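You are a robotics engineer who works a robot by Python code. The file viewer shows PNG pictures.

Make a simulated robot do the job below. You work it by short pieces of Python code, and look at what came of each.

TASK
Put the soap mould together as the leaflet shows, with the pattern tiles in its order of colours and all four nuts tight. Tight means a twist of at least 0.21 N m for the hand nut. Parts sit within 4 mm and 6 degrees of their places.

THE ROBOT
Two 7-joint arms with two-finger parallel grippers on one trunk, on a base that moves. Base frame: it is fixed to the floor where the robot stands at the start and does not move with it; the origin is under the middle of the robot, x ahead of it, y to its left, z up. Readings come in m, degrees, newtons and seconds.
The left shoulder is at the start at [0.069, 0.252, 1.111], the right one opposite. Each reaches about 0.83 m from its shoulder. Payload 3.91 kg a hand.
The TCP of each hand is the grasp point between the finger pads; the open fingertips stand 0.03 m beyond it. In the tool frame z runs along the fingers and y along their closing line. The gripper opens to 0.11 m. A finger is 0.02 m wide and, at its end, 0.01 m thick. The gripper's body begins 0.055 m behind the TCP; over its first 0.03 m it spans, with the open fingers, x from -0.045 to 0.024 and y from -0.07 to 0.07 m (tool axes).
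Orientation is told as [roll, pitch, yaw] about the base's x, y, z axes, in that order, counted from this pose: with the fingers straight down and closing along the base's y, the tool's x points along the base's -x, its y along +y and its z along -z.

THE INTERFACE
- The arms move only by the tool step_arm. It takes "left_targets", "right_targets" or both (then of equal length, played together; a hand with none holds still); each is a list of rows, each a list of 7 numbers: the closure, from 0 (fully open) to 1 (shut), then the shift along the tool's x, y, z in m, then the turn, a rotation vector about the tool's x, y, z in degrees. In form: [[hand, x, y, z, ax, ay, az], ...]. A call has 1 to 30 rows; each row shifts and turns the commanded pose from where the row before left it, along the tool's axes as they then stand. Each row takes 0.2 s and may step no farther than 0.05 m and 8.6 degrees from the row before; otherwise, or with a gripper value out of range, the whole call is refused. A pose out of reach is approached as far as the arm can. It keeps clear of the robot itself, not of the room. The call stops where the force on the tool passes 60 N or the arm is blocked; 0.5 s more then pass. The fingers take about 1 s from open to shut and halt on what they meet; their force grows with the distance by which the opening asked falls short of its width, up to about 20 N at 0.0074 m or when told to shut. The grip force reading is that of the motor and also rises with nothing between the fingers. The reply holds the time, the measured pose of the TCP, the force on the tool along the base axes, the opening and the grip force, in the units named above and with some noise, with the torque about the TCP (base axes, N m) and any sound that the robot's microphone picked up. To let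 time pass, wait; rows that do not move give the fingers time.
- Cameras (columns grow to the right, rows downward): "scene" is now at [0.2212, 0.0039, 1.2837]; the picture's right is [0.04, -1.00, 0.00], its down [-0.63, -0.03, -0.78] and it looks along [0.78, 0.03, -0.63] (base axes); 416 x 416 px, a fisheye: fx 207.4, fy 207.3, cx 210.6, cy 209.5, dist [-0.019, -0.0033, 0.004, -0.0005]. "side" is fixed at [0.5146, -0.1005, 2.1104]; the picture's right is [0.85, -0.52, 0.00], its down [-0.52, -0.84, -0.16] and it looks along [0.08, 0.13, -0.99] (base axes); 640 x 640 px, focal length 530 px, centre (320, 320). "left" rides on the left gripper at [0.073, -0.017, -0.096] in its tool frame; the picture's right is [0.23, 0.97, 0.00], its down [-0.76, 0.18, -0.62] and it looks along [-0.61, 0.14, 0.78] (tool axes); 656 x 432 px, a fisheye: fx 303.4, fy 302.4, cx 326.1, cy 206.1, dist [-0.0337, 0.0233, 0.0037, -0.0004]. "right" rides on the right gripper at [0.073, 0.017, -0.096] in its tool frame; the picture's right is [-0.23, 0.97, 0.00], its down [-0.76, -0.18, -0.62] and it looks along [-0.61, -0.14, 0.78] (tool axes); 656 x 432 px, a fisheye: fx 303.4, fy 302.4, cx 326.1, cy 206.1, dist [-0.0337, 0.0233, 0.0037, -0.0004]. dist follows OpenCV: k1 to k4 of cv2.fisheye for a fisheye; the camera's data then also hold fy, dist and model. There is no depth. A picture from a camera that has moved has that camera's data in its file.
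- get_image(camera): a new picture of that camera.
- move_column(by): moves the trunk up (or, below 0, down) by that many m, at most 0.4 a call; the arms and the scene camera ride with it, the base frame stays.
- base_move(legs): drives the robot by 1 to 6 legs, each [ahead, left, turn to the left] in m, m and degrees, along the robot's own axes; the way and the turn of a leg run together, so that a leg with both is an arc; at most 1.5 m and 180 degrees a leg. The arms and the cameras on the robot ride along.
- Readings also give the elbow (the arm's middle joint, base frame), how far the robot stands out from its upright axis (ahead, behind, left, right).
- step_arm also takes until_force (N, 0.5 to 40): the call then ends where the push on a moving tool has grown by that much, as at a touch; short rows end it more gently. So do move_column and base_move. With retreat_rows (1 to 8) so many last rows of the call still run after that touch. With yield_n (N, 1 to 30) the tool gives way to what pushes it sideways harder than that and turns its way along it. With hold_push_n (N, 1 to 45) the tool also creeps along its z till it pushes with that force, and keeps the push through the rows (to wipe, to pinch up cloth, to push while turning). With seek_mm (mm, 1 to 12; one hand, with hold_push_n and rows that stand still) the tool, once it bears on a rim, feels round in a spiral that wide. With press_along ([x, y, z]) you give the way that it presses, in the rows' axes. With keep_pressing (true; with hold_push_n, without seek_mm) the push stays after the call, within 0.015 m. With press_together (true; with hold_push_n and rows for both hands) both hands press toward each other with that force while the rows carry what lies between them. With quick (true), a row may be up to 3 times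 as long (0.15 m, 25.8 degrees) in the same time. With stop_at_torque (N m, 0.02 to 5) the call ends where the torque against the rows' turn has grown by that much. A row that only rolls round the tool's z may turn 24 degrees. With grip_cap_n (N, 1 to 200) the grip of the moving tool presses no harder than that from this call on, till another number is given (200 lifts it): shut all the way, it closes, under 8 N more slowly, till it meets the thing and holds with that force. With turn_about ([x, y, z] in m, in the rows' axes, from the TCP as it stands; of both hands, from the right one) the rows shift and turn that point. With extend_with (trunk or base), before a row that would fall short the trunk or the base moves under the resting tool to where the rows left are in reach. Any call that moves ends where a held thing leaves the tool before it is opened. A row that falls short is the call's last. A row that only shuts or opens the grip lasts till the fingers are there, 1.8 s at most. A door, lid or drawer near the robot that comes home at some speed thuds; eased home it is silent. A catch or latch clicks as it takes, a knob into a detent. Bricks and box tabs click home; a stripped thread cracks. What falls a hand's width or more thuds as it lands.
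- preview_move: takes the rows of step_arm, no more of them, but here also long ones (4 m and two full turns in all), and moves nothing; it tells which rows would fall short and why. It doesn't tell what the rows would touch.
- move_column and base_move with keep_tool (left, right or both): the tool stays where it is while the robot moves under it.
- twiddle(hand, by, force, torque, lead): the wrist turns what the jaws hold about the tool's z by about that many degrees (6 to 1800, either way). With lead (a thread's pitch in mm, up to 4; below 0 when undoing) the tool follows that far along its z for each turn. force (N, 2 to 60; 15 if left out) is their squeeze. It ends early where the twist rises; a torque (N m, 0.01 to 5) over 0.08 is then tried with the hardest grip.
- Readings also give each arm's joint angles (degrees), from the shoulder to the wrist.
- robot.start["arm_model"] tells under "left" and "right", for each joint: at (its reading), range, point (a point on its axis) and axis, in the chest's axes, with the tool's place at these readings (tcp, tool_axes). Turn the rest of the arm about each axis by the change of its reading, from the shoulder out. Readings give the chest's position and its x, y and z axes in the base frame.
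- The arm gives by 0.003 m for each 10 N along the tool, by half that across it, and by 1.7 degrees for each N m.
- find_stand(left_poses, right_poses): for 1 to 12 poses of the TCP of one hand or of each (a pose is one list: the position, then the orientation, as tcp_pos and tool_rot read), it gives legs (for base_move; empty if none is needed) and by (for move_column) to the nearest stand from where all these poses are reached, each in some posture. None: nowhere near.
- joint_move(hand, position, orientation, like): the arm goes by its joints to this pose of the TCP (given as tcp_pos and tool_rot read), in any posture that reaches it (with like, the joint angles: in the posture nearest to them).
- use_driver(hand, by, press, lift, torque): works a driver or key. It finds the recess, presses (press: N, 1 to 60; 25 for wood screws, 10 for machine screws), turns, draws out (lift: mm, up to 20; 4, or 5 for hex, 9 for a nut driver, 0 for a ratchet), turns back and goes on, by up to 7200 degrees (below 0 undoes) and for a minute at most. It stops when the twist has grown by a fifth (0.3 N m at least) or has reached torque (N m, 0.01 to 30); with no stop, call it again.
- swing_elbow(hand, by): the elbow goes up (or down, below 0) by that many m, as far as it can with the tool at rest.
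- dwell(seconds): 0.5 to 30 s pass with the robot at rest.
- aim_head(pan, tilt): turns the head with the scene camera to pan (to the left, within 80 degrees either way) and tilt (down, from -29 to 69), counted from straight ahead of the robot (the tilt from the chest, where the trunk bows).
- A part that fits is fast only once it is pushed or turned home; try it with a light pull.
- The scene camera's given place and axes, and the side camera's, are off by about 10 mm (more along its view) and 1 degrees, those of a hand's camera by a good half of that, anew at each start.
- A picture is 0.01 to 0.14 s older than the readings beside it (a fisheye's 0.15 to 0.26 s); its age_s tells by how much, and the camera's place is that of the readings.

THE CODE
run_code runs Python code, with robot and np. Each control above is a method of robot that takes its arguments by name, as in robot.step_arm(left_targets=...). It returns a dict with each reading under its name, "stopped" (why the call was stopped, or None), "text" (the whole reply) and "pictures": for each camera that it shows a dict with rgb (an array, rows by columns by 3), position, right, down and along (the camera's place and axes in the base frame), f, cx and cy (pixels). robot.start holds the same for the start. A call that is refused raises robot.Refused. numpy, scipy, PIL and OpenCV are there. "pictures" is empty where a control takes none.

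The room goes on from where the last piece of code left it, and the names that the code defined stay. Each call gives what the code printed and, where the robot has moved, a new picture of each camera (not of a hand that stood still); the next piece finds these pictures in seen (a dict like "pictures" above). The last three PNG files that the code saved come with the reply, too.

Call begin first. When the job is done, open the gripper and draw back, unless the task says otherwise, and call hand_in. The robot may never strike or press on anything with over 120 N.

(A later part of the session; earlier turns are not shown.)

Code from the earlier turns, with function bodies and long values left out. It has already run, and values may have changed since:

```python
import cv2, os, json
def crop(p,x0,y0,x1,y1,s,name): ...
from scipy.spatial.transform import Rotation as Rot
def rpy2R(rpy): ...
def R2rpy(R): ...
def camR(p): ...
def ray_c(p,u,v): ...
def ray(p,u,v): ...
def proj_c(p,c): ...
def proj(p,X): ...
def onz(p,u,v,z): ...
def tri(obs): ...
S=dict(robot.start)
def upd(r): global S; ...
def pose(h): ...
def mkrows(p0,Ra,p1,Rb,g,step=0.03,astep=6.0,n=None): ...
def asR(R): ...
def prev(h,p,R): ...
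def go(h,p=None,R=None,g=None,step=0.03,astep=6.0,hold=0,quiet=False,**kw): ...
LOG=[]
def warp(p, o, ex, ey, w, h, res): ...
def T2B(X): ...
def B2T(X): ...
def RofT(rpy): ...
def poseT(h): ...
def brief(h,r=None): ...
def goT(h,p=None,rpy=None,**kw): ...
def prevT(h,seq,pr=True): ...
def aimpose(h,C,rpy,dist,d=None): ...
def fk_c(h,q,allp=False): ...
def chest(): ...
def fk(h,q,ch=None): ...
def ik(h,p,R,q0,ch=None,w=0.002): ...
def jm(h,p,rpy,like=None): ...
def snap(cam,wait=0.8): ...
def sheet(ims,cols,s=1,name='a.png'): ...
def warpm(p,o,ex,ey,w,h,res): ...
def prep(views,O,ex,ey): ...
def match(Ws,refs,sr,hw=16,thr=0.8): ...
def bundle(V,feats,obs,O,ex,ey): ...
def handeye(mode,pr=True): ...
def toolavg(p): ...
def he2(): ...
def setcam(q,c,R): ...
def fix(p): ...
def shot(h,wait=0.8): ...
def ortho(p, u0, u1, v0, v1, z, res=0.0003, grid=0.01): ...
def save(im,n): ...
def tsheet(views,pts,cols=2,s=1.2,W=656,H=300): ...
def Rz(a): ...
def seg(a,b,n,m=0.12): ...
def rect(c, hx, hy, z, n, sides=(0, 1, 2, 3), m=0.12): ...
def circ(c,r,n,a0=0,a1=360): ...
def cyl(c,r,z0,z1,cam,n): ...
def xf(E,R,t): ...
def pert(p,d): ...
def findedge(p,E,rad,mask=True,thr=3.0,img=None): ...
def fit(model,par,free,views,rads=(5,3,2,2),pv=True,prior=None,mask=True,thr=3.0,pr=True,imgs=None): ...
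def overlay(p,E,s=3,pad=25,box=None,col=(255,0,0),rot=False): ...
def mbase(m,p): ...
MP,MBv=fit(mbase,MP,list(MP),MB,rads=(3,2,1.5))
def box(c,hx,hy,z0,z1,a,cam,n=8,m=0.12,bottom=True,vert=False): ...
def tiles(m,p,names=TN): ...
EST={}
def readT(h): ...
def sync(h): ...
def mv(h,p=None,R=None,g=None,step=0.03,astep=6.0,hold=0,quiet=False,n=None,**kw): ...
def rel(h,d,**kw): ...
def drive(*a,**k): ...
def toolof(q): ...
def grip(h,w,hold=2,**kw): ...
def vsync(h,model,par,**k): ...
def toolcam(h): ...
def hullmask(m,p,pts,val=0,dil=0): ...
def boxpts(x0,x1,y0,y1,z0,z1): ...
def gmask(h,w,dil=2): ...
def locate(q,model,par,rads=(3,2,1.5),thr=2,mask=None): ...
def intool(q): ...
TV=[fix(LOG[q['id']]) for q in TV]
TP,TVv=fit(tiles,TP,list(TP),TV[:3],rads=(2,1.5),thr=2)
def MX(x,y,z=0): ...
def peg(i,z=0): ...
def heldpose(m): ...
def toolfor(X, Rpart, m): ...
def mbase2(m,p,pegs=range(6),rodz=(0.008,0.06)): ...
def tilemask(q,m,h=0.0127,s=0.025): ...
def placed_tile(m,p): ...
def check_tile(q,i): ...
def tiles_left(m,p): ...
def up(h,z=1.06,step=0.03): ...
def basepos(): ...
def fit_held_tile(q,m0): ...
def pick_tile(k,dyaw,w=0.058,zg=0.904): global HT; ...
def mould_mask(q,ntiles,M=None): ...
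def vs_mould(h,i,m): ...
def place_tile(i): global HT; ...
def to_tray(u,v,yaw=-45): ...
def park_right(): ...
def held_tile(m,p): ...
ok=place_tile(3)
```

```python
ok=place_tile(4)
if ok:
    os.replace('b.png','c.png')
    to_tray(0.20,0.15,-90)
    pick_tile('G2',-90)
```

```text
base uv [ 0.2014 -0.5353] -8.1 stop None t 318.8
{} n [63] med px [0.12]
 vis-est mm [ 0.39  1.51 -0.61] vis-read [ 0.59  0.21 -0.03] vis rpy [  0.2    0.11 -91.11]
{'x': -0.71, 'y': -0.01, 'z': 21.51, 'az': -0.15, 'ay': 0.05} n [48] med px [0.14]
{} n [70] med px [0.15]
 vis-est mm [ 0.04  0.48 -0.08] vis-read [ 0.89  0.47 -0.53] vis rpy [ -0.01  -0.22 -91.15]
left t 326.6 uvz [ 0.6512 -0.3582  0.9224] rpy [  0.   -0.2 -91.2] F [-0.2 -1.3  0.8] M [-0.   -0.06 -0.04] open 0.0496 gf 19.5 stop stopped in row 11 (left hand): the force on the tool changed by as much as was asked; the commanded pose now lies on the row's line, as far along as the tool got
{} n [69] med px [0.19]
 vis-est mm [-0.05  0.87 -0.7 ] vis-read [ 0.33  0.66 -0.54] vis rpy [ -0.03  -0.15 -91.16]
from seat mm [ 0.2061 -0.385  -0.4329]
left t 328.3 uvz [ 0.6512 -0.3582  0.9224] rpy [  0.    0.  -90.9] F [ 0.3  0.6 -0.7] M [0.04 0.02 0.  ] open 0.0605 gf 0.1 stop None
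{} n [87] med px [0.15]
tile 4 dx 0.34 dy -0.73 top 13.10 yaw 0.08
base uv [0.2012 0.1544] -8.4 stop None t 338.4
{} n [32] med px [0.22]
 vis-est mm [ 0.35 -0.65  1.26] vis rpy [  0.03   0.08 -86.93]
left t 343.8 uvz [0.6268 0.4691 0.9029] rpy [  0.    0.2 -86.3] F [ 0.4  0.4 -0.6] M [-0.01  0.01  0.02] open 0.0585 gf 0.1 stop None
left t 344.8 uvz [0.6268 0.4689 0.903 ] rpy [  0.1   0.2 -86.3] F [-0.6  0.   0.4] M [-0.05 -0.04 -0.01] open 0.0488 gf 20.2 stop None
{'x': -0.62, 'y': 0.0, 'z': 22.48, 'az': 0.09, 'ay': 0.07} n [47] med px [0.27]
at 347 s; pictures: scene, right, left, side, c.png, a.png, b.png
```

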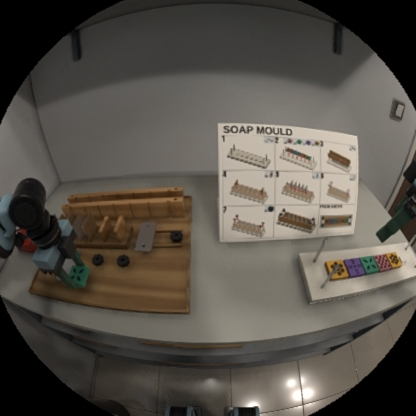

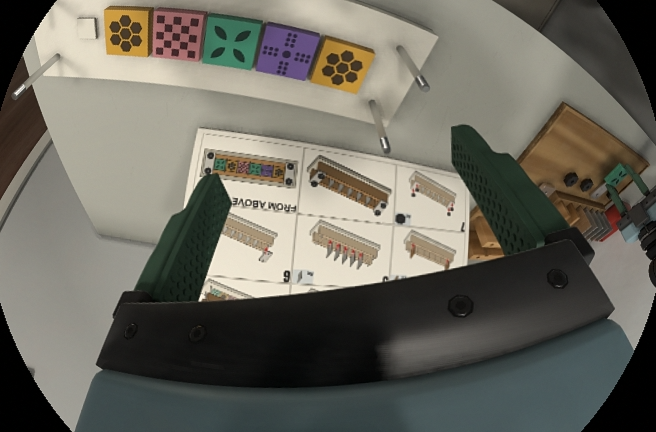

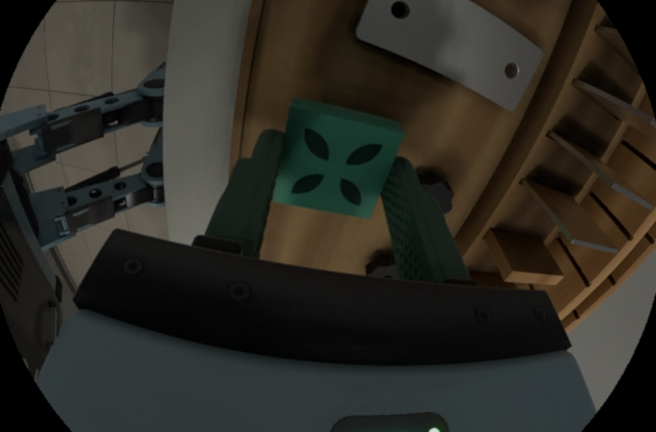

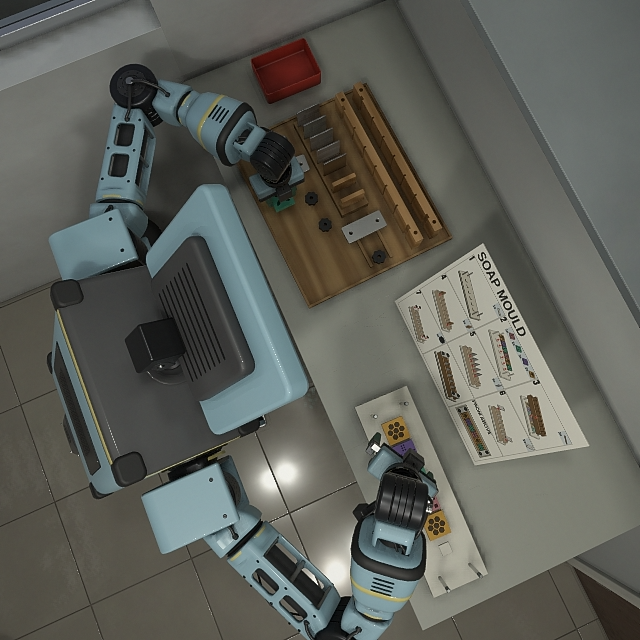

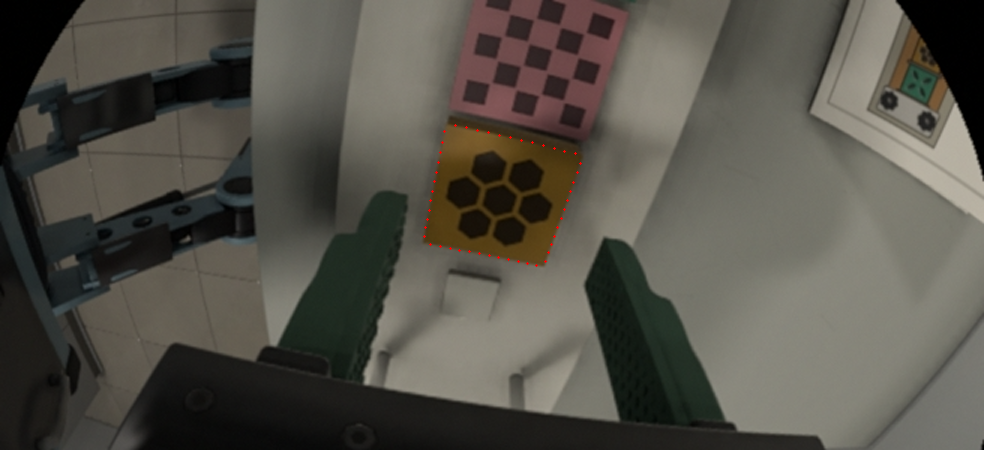

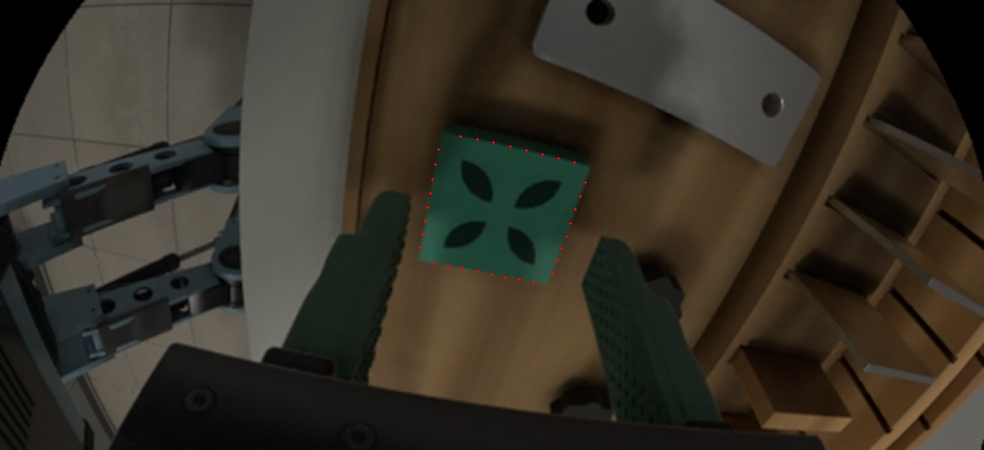

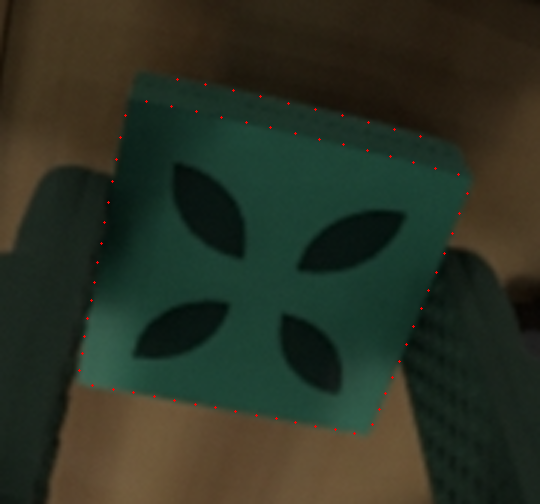

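```python
ok=place_tile(5)
```

```text
base uv [ 0.2035 -0.578 ] -8.6 stop None t 356.3
{} n [82] med px [0.16]
 vis-est mm [1.31 0.1  0.6 ] vis-read [ 0.04  0.37 -1.08] vis rpy [  0.21   0.13 -90.43]
{'x': -0.56, 'y': -0.06, 'z': 22.45, 'az': -0.01, 'ay': 0.04} n [47] med px [0.12]
{} n [77] med px [0.16]
 vis-est mm [-0.21 -0.21  0.26] vis-read [-0.04  0.08 -0.53] vis rpy [ -0.11  -0.17 -90.95]
left t 363.9 uvz [ 0.6504 -0.4113  0.9235] rpy [  0.   -0.2 -90.9] F [-0.1  0.1  0.3] M [ 0.   -0.01  0.  ] open 0.0488 gf 19.9 stop stopped in row 11 (left hand): the force on the tool changed by as much as was asked; the commanded pose now lies on the row's line, as far along as the tool got
{} n [54] med px [0.21]
 vis-est mm [-0.17  0.01 -0.69] vis-read [-0.02  0.05 -0.59] vis rpy [ -0.09  -0.13 -90.95]
from seat mm [ 0.0625  0.3422 -0.2688]
left t 365.6 uvz [ 0.6503 -0.4114  0.9235] rpy [  0.   -0.2 -90.9] F [-0.3  0.8 -0.2] M [-0.01  0.01  0.02] open 0.0604 gf 0.1 stop None
{} n [102] med px [0.15]
tile 5 dx 0.10 dy 0.03 top 13.06 yaw 0.03
at 367 s; pictures: scene, right, left, side, a.png, b.png
```

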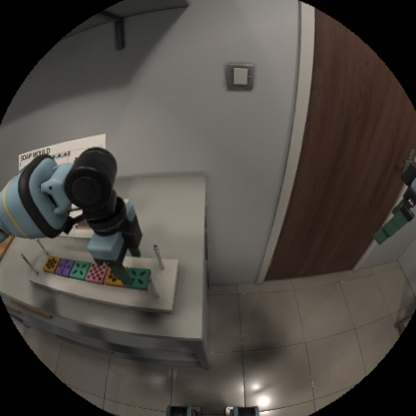

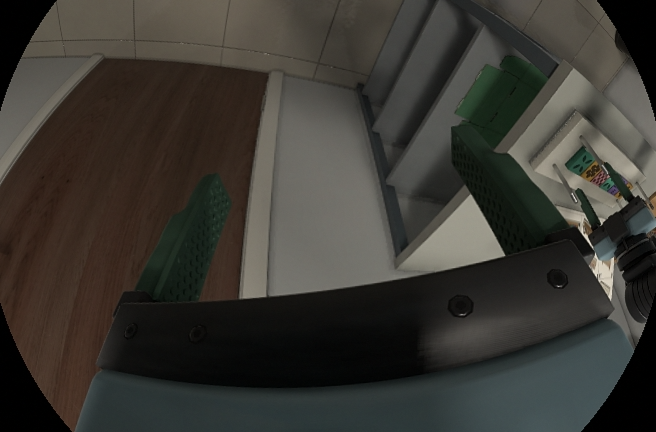

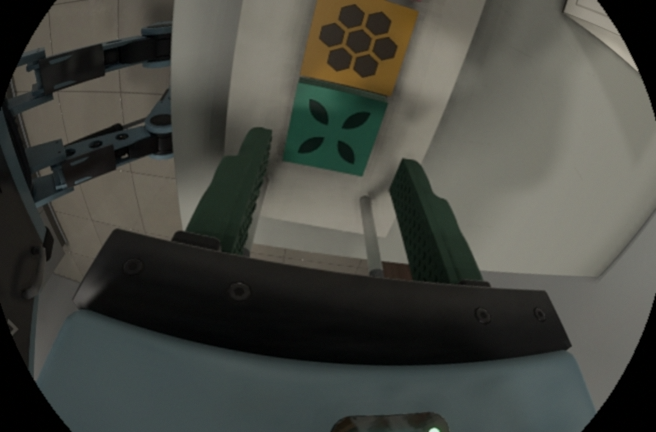

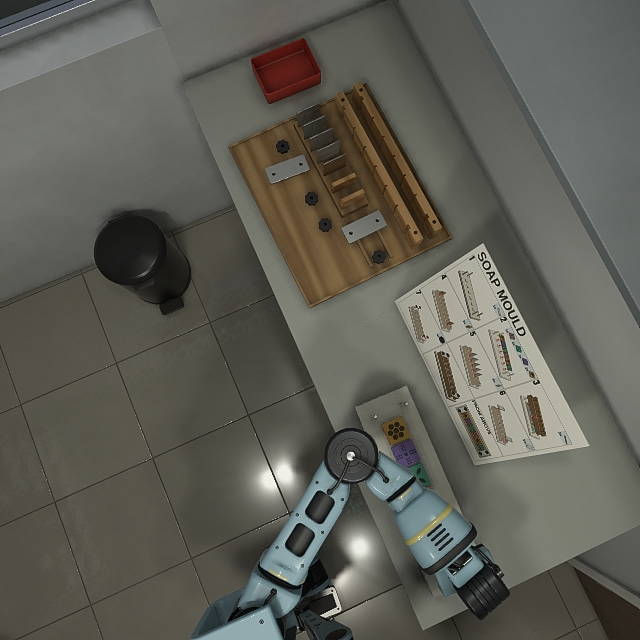

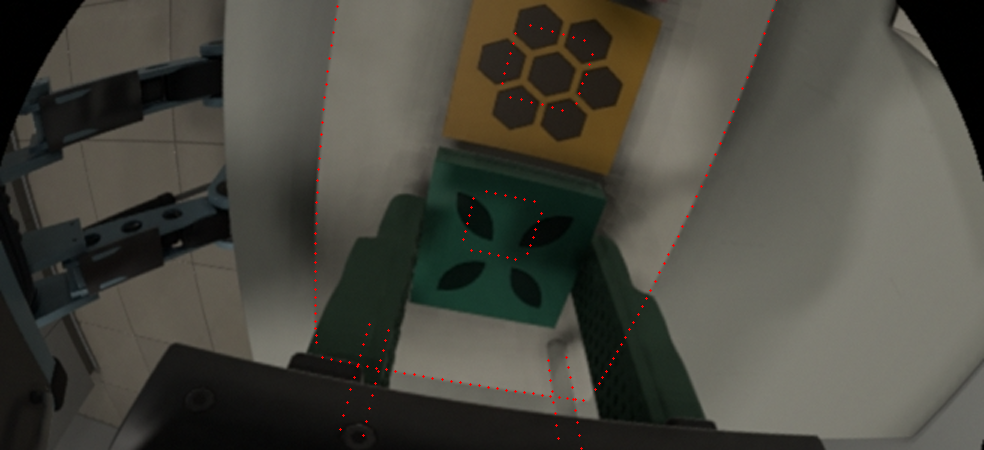

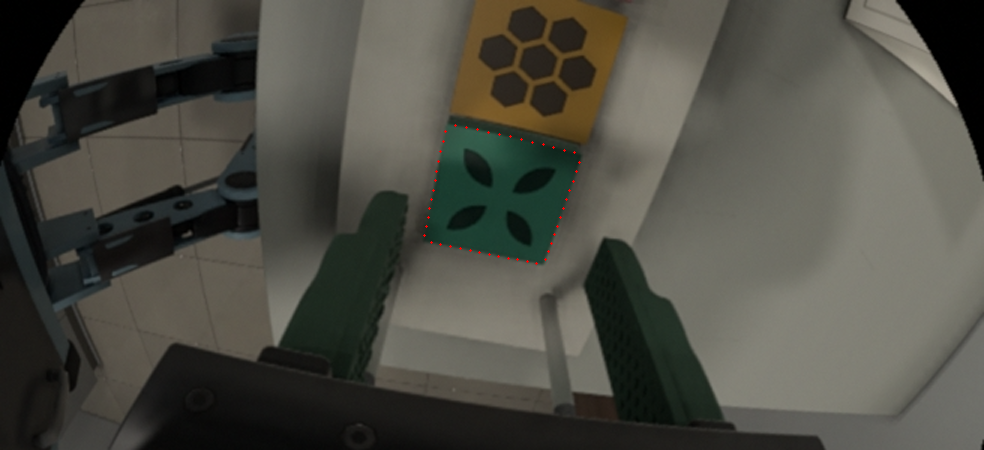

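```python
def wall_local(m,slots=True,face=False):
    # origin: middle of the top face; grooves on the -x side; long axis y
    T=m['T']/2;E=[]
    ys=[(-m['ey'],m['ew'])]+[((i-2)*m['sp'],m['sw']) for i in range(5)]+[(m['ey'],m['ew'])]
    E.append(seg([T,-m['Lw']/2,0],[T,m['Lw']/2,0],60,0.01))
    bs=[-m['Lw']/2]+[y for y,w in ys]+[m['Lw']/2]
    for i in range(8): E.append(seg([-T,bs[i],0],[-T,bs[i+1],0],7 if 0<i<7 else 3,0.16 if 0<i<7 else 0.3))
    for s in(-1,1):
        E.append(seg([-T,s*m['Lw']/2,0],[T,s*m['Lw']/2,0],5,0.2))
        E.append(circ([m['hx'],s*m['hy'],0],m['hr'],14))
    if slots:
        for y,w in ys:
            for s in(-1,1): E.append(seg([-T,y+s*w/2,0],[-T+m['sd'],y+s*w/2,0],2,0.3))
            if w>0.006: E.append(seg([-T+m['sd'],y-w/2,0],[-T+m['sd'],y+w/2,0],3,0.25))
    if face:
        for y,w in ys:
            for s in(-1,1): E.append(seg([-T,y+s*w/2,-0.004],[-T,y+s*w/2,-0.03],5,0.0))
    return np.vstack(E)
WL=['1','2']
def walls(m,p):
    out=[]
    for k in WL:
        out.append(xf(wall_local(m,face=True),Rz(m['a'+k]),np.array([m['u'+k],m['v'+k],m['z']])))
    if '1' in WL: out.append(xf(seg([-m['T']/2,-0.2,-m['H']],[-m['T']/2,0.2,-m['H']],40,0),Rz(m['a1']),np.array([m['u1'],m['v1'],m['z']])))
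    return np.vstack(out)
WP=dict(u1=0.8675,v1=0.4425,a1=3.3,u2=0.918,v2=0.449,a2=3.2,z=0.931,T=0.0205,Lw=0.414,hx=0,hy=0.187,hr=0.0045,sp=0.0546,sw=0.0035,sd=0.005,ey=0.1675,ew=0.011,H=0.061)
WP,WV=fit(walls,WP,list(WP),TV[3:7],rads=(3,2,1.5,1.2),thr=2)
sheet([overlay(WV[i],walls(WP,None),s=2.4,box=(0,50,656,260)) for i in(0,1)],1,1,'a.png')
```

```text
{'u1': 868.8, 'v1': 442.48, 'a1': 3.24, 'u2': 919.79, 'v2': 448.78, 'a2': 3.25, 'z': 930.51, 'T': 20.0, 'Lw': 415.95, 'hx': 0.07, 'hy': 187.06, 'hr': 4.14, 'sp': 54.6, 'sw': 4.05, 'sd': 4.86, 'ey': 167.29, 'ew': 10.96, 'H': 61.43} n [478, 397, 475, 324] med px [0.13, 0.13, 0.14, 0.15]
 view shifts mm [[0.1, -0.1, 0.4], [-0.3, -0.1, -0.3], [0.4, -0.5, 0.1], [-0.2, 0.6, -0.3]]
at 367 s; pictures: a.png
```

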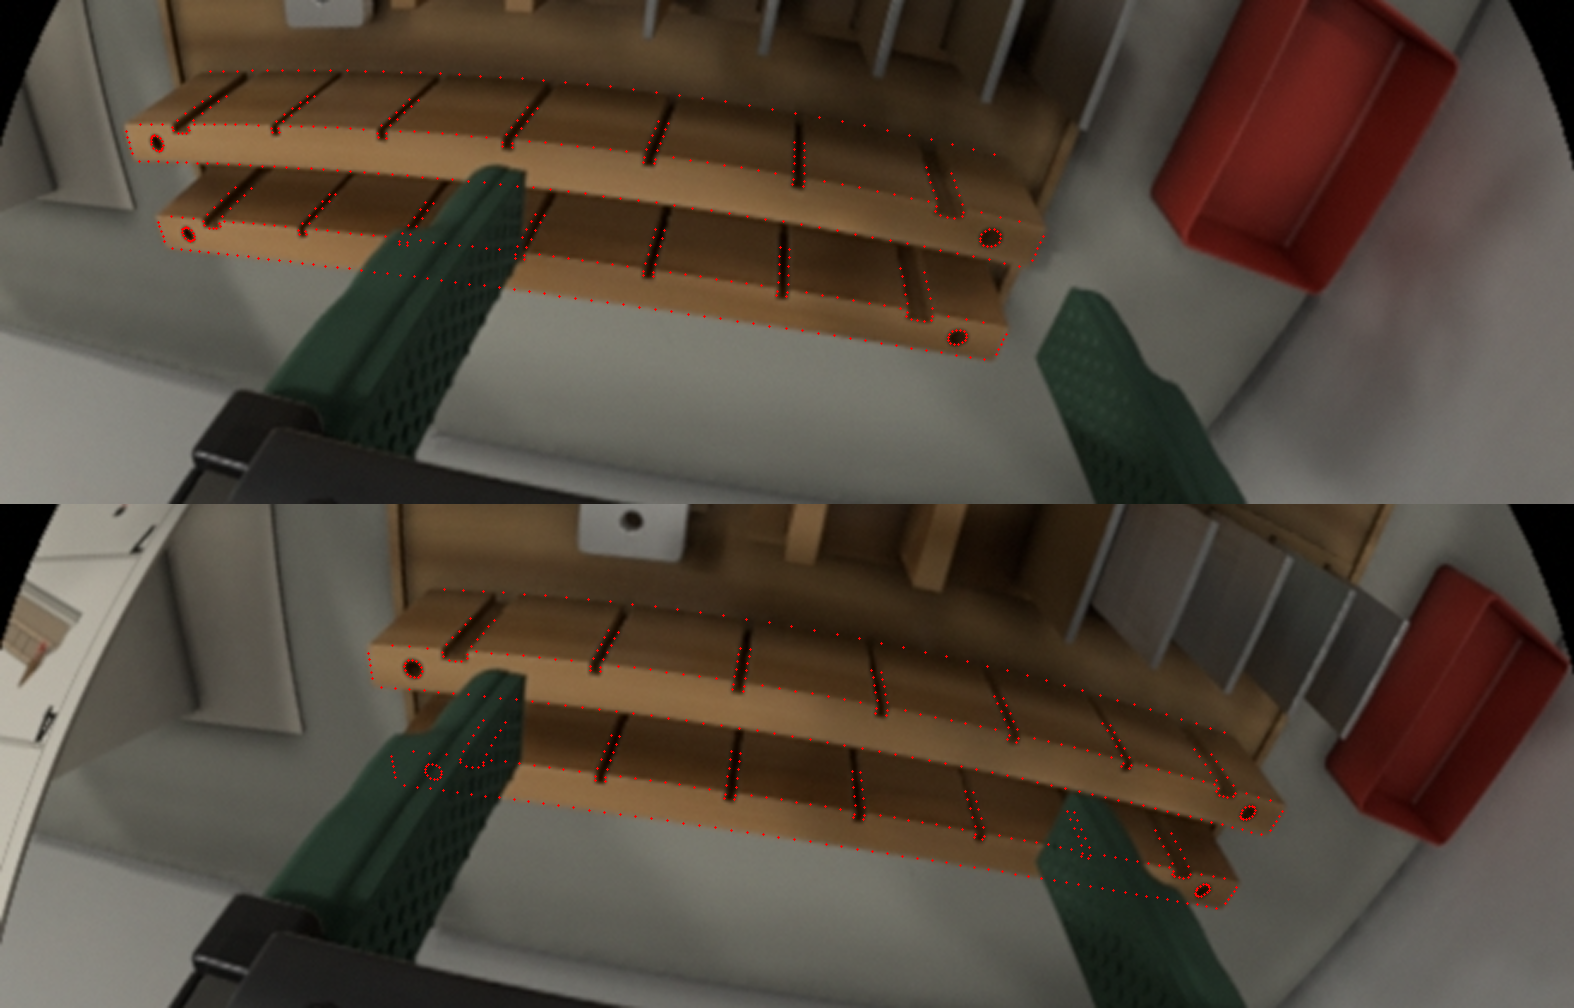

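```python
q=fix(LOG[-1]);b=basepos();print(q['position'],b)
for uv in((172,48),(172,135)): print('wheel',onz(q,*uv,0.1)-b)
for uv in((8,160),(30,215),(55,260),(75,290)):
    o,d=ray(q,*uv)
    print(uv,[np.round(o+d*(b[1]+dv-o[1])/d[1]-b,3) for dv in(0.12,0.0,-0.12)])
def fstand(h,poses):
    L=[[*map(float,T2B(p)),*map(float,R2rpy(RofT(r)))] for p,r in poses]
    r=robot.find_stand(**{h+'_poses':L});print(r['text']);return r
up('left',1.06)
mv('left',[b[0]+0.455,b[1]+0.1,1.06],[0,-0,-90],quiet=True)
q=shot('left');crop(q,0,0,330,330,3,'a.png')
def chest_at(u,v):
    c,Rc=chest();bb=basepos();return c+T2B([u-bb[0],v-bb[1],0]),Rc
for bu in(0.28,0.31,0.34):
    for p in([0.92,0.449,0.9225],[0.92,0.449,1.03],[0.869,0.442,1.03]):
        qq,e=ik('left',T2B(p),RofT([0,0,-87]),np.array(S['left_joint angles']),ch=chest_at(bu,0.15));print(bu,p,np.round(qq),round(e,3))
```

```text
[ 0.6312 -0.3433  1.0568] [ 0.2035 -0.5778  0.    ]
wheel [-0.0507  0.0354  0.1   ]
wheel [-0.0498 -0.2995  0.1   ]
(8, 160) [array([0.189, 0.12 , 0.92 ]), array([-0.061,  0.   ,  0.778]), array([-0.311, -0.12 ,  0.635])]
(30, 215) [array([0.27 , 0.12 , 0.967]), array([0.105, 0.   , 0.874]), array([-0.06, -0.12,  0.78])]
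(55, 260) [array([0.313, 0.12 , 0.991]), array([0.193, 0.   , 0.922]), array([ 0.073, -0.12 ,  0.853])]
(75, 290) [array([0.335, 0.12 , 1.003]), array([0.239, 0.   , 0.947]), array([ 0.142, -0.12 ,  0.89 ])]
0.28 [0.92, 0.449, 0.9225] [119.  36. -90.  65.  90. -90. -58.] 0.001
0.28 [0.92, 0.449, 1.03] [ 129.   33.  -87.   60.   93. -101.  -60.] 0.002
0.28 [0.869, 0.442, 1.03] [ 128.   42.  -85.   79.   94. -102.  -49.] 0.001
0.31 [0.92, 0.449, 0.9225] [119.  41. -90.  75.  90. -90. -52.] 0.001
0.31 [0.92, 0.449, 1.03] [ 128.   39.  -86.   72.   94. -102.  -54.] 0.001
0.31 [0.869, 0.442, 1.03] [ 128.   46.  -84.   88.   95. -102.  -45.] 0.001
0.34 [0.92, 0.449, 0.9225] [119.  46. -89.  85.  90. -91. -48.] 0.001
0.34 [0.92, 0.449, 1.03] [ 128.   44.  -85.   81.   95. -102.  -49.] 0.001
0.34 [0.869, 0.442, 1.03] [ 127.   50.  -83.   96.   97. -103.  -40.] 0.0
at 370 s; pictures: scene, left, side, a.png
```

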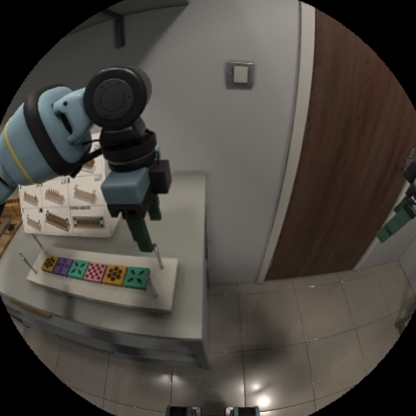

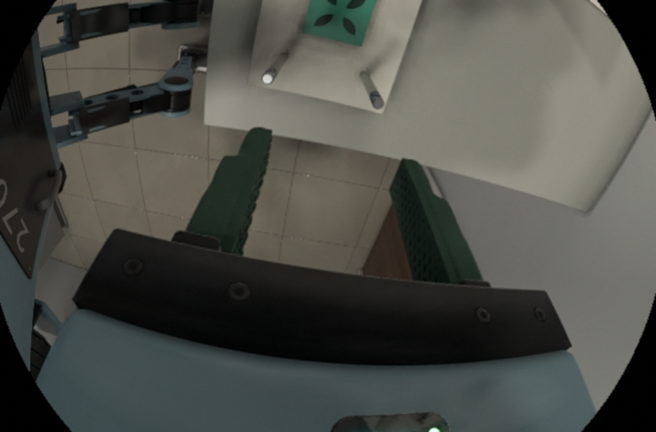

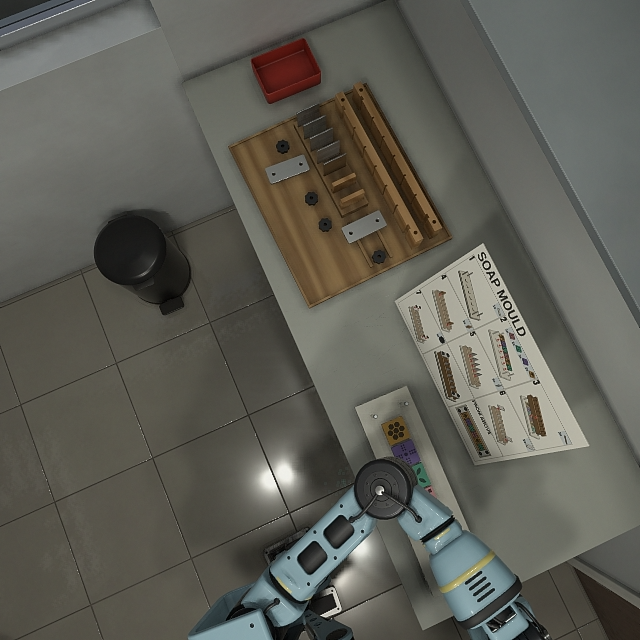

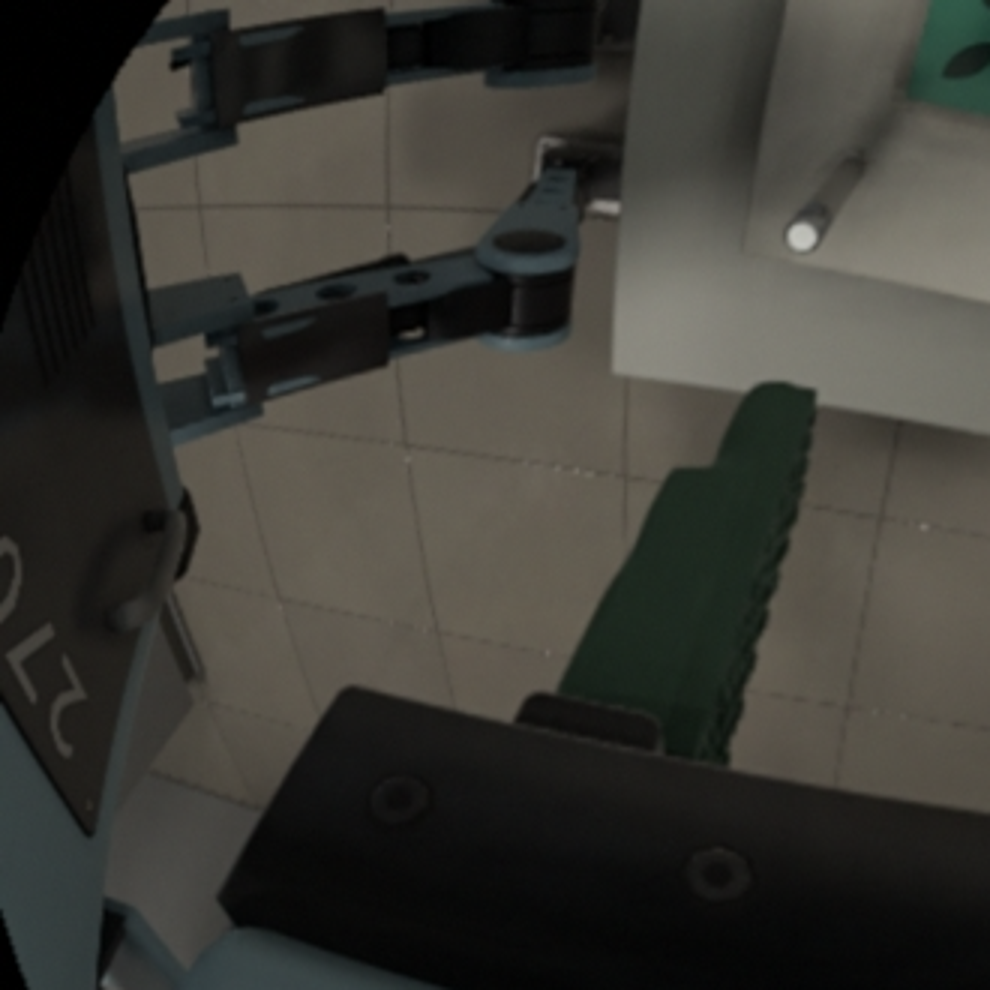

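```python
to_tray(0.20,0.15,-90);drive(0.29,0.15)
def walls_top(m,p):
    return np.vstack([xf(wall_local(m),Rz(m['a'+k]),np.array([m['u'+k],m['v'+k],m['z']])) for k in WL])
k='1';c=np.array([WP['u'+k],WP['v'+k],0]);yaw=WP['a'+k]-90
mv('left',c+[0,0,1.06],[0,0,yaw],g=1-0.029/0.11)
mv('left',c+[0,0,0.972],step=0.02)
v=vsync('left',walls_top,WP)
save(overlay(v,walls_top(WP,v),s=2.2,box=(0,0,656,300)),'a.png')
print((EST['left'][0]-c)*1000)
```

```text
base uv [0.1964 0.1569] -8.3 stop None t 378.9
base uv [0.2505 0.1519] -8.4 stop stopped in leg 1: the robot was blocked (the scanner: something stands in the base's way); the commanded pose is now the measured one t 382.6
left t 384.4 uvz [0.8688 0.4428 1.0596] rpy [ -0.2  -0.2 -86.8] F [ 0.1  0.3 -0.1] M [ 0.03 -0.03 -0.01] open 0.029 gf 0.1 stop None
left t 385.8 uvz [0.8696 0.4421 0.9709] rpy [ -0.1  -0.1 -86.8] F [-0.5  0.3  0.1] M [ 0.01 -0.01  0.04] open 0.029 gf 0.1 stop None
{} n [80] med px [0.29]
 vis-est mm [ 0.51 -0.75 -0.64] vis rpy [ -0.14  -0.19 -86.81]
[  0.5079  -0.7522 971.3578]
at 387 s; pictures: scene, right, left, side, a.png
```

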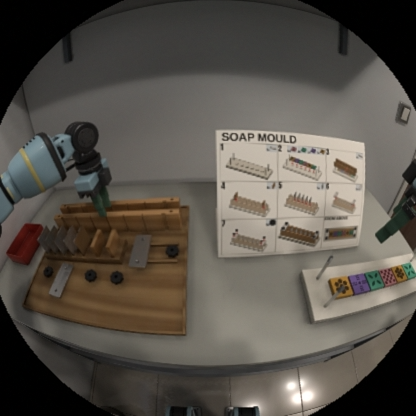

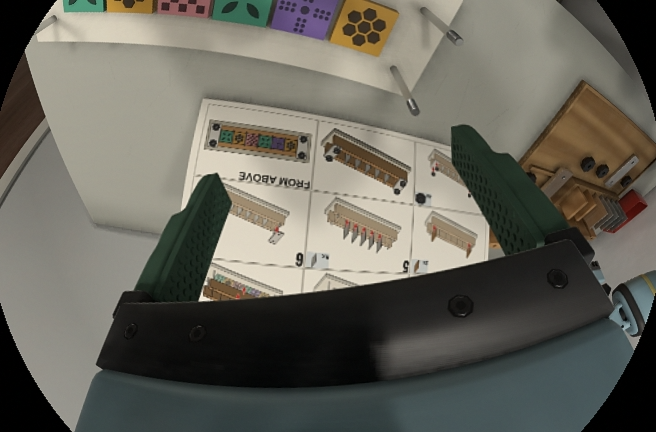

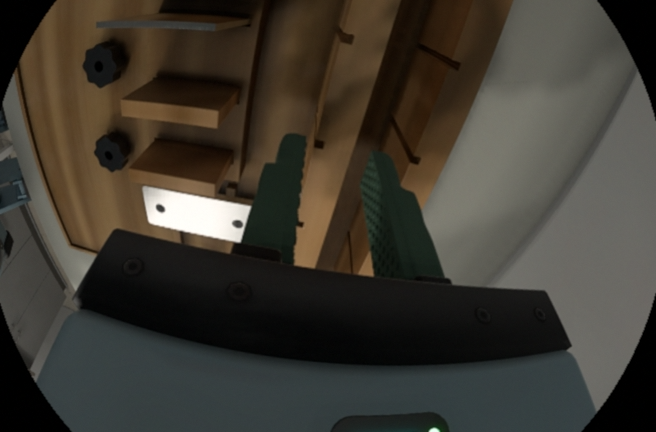

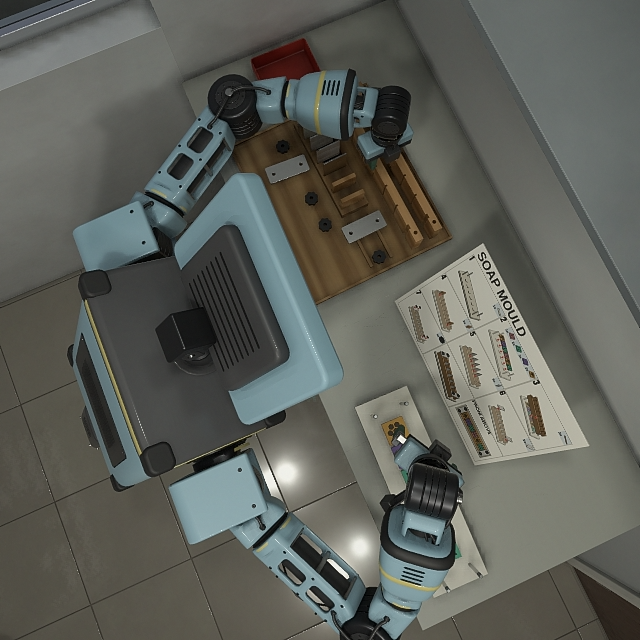

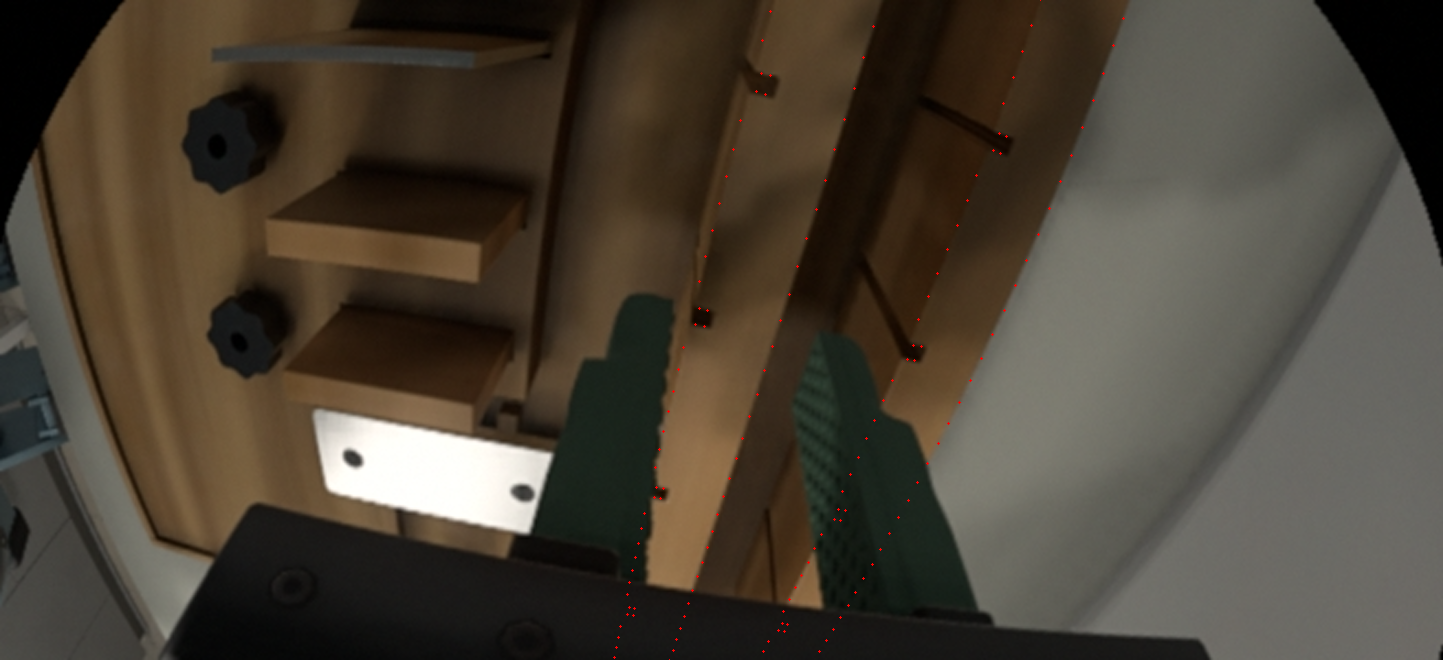

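```python
mv('left',c+[0,0,0.965],[0,0,yaw],quiet=True)
r=mv('left',c+[0,0,0.9225],step=0.005,until_force=4)
assert not r['stopped']
v=vsync('left',walls_top,WP);print((EST['left'][0]-c)*1000)
mv('left',c+[0,0,0.9225],[0,0,yaw],quiet=True)
r=grip('left',0,hold=3)
v=vsync('left',walls_top,WP);print((EST['left'][0]-c)*1000)
save(overlay(v,walls_top(WP,v),s=2.2,box=(0,0,656,300)),'a.png')
rel('left',[0,0,0.015],step=0.004,hold=4)
q=shot('left');save(cv2.resize(q['rgb'][:300],None,fx=2.2,fy=2.2,interpolation=cv2.INTER_CUBIC),'b.png')
```

```text
left t 389.3 uvz [0.8682 0.4435 0.9213] rpy [  0.5   0.3 -86.8] F [ 0.  -0.8  0.4] M [-0.    0.01 -0.03] open 0.029 gf 0.2 stop None
{} n [63] med px [0.35]
 vis-est mm [ 0.11 -0.14 -0.14] vis rpy [  0.4    0.26 -86.78]
[  0.1082  -0.1431 922.3573]
left t 391.7 uvz [0.8684 0.4437 0.9217] rpy [ -0.2  -0.2 -86.7] F [-0.2  0.3  0.1] M [ 0.   -0.01  0.04] open 0.0198 gf 20.1 stop None
{} n [43] med px [0.26]
 vis-est mm [-0.1   1.68  0.5 ] vis rpy [ -0.2   -0.2  -86.66]
[ -0.0951   1.6767 923.0025]
left t 394.2 uvz [0.869  0.4443 0.9379] rpy [ -0.2  -0.2 -86.7] F [-0.   0.3 -3.8] M [ 0.   -0.01 -0.03] open 0.0198 gf 20.5 stop None
at 395 s; pictures: scene, left, side, a.png, b.png
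```

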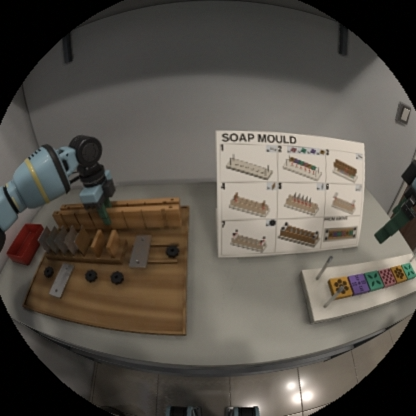

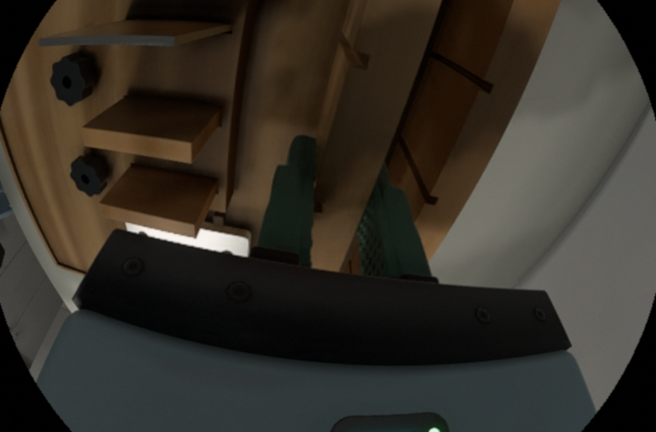

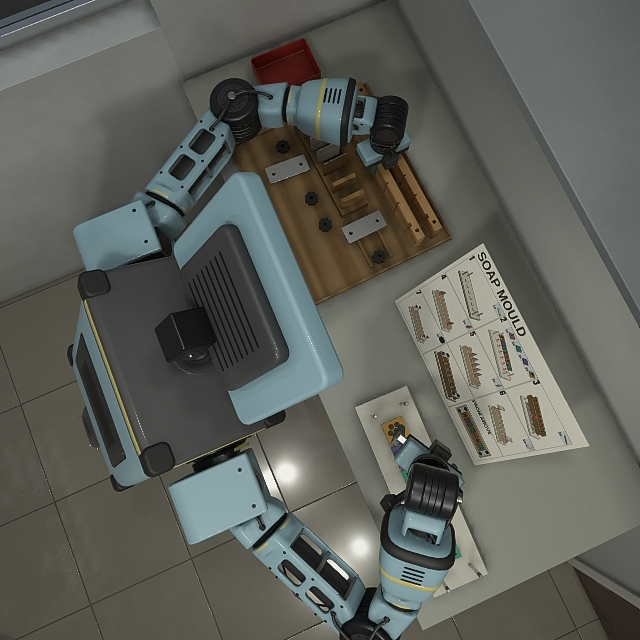

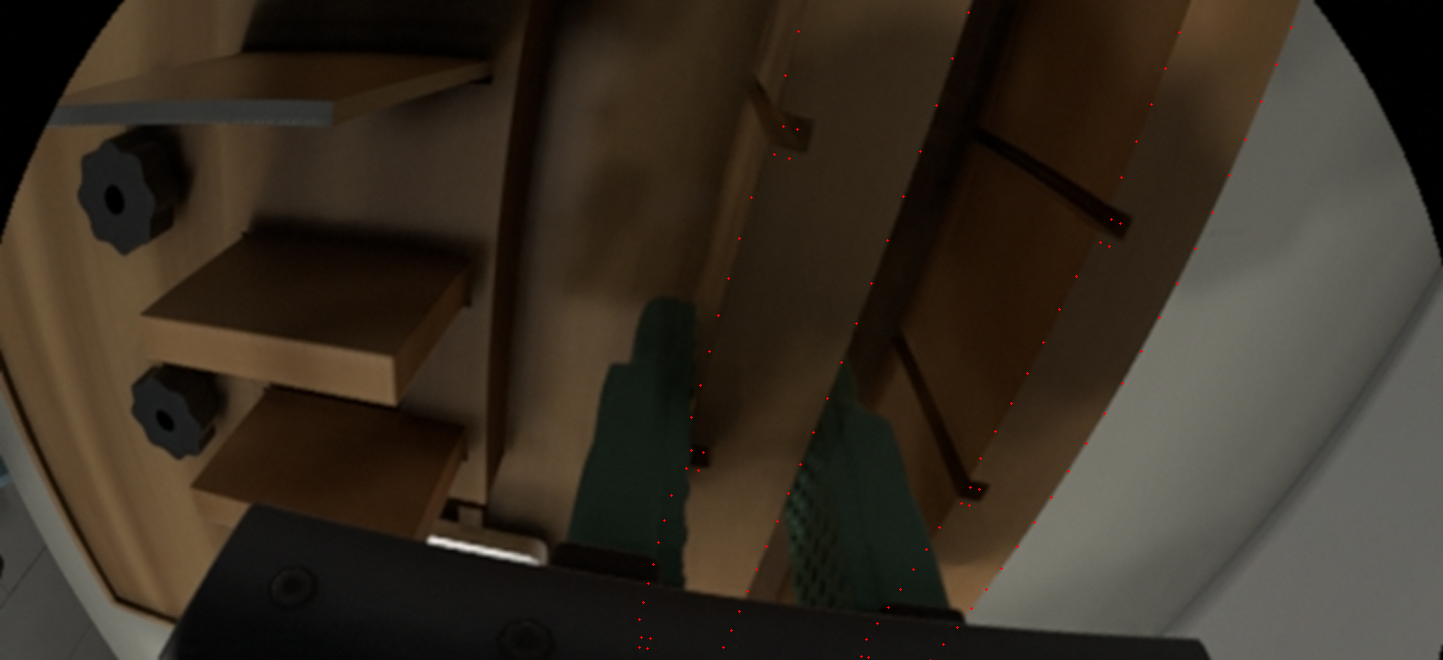

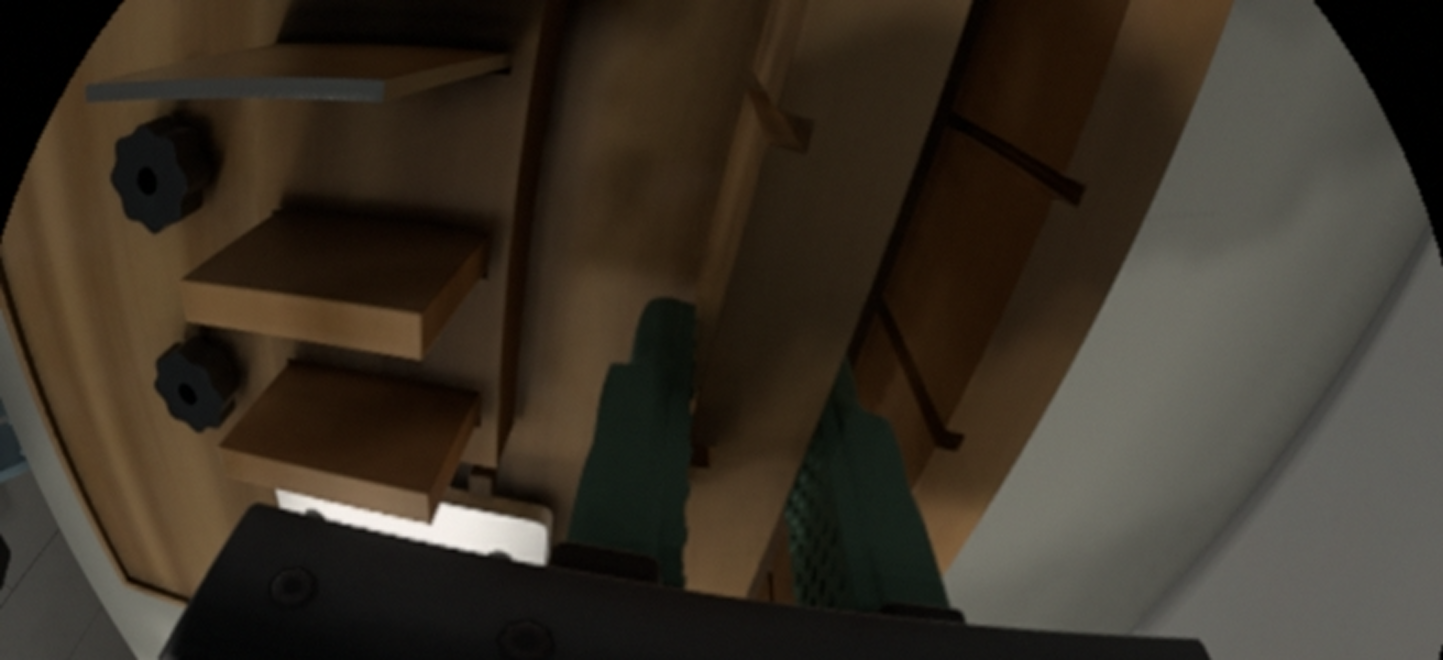

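```python
sync('left');up('left',1.07,step=0.015)
b=basepos();mv('left',[b[0]+0.48,b[1]+0.17,1.07],[0,0,-90],step=0.02)
drive(0.21,-0.42)
WL=['2']
HW=dict(x=0.,y=0.,z=-0.008,ax=0.,ay=0.,az=0.)
# wall pose in the tool: wall axes = tool axes * RW0
def wall_in_tool(m,flip):
    R0w=rpy2R([0,0,90 if flip else -90]).T
    return np.array([m['x'],m['y'],m['z']]),Rot.from_euler('xyz',[m['ax'],m['ay'],m['az']],degrees=True).as_matrix()@R0w
def rodtop(sx,sy): return MX(sx*MP['rx'],sy*MP['ry'],MP['rh'])
c=MX(MP['rx'],0,MP['rh']+0.0605+0.012-0.008)
mv('left',[c[0],c[1],1.07],[0,0,-90+MP['a']],step=0.02);mv('left',c,step=0.01)
rp=[0,-35,80]
tgt=aimpose('right',rodtop(1,-1)+[0,0,0.0],rp,0.22);print(tgt)
r=prevT('right',[([0.66,-0.66,1.08],[0,-20,60]),(tgt,rp)])
```

```text
left t 399.6 uvz [0.7298 0.3197 1.0696] rpy [ -0.2   0.3 -89.8] F [-1.   0.6 -3.7] M [-0.01  0.01  0.03] open 0.0198 gf 19.8 stop None
base uv [ 0.2143 -0.423 ] -8.4 stop None t 405.1
left t 405.9 uvz [ 0.689  -0.2766  1.0693] rpy [ -0.4   0.3 -90.7] F [-0.5  1.1 -3.4] M [-0.01 -0.02  0.05] open 0.0198 gf 19.9 stop None
left t 407.1 uvz [ 0.6889 -0.2762  1.0336] rpy [ -0.4   0.3 -90.6] F [-0.6 -0.1 -3.6] M [-0.02 -0.01  0.02] open 0.0198 gf 20.3 stop None
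[ 0.66   -0.5263  1.0539]
every row is in reach
at 407 s; pictures: scene, right, left, side
```

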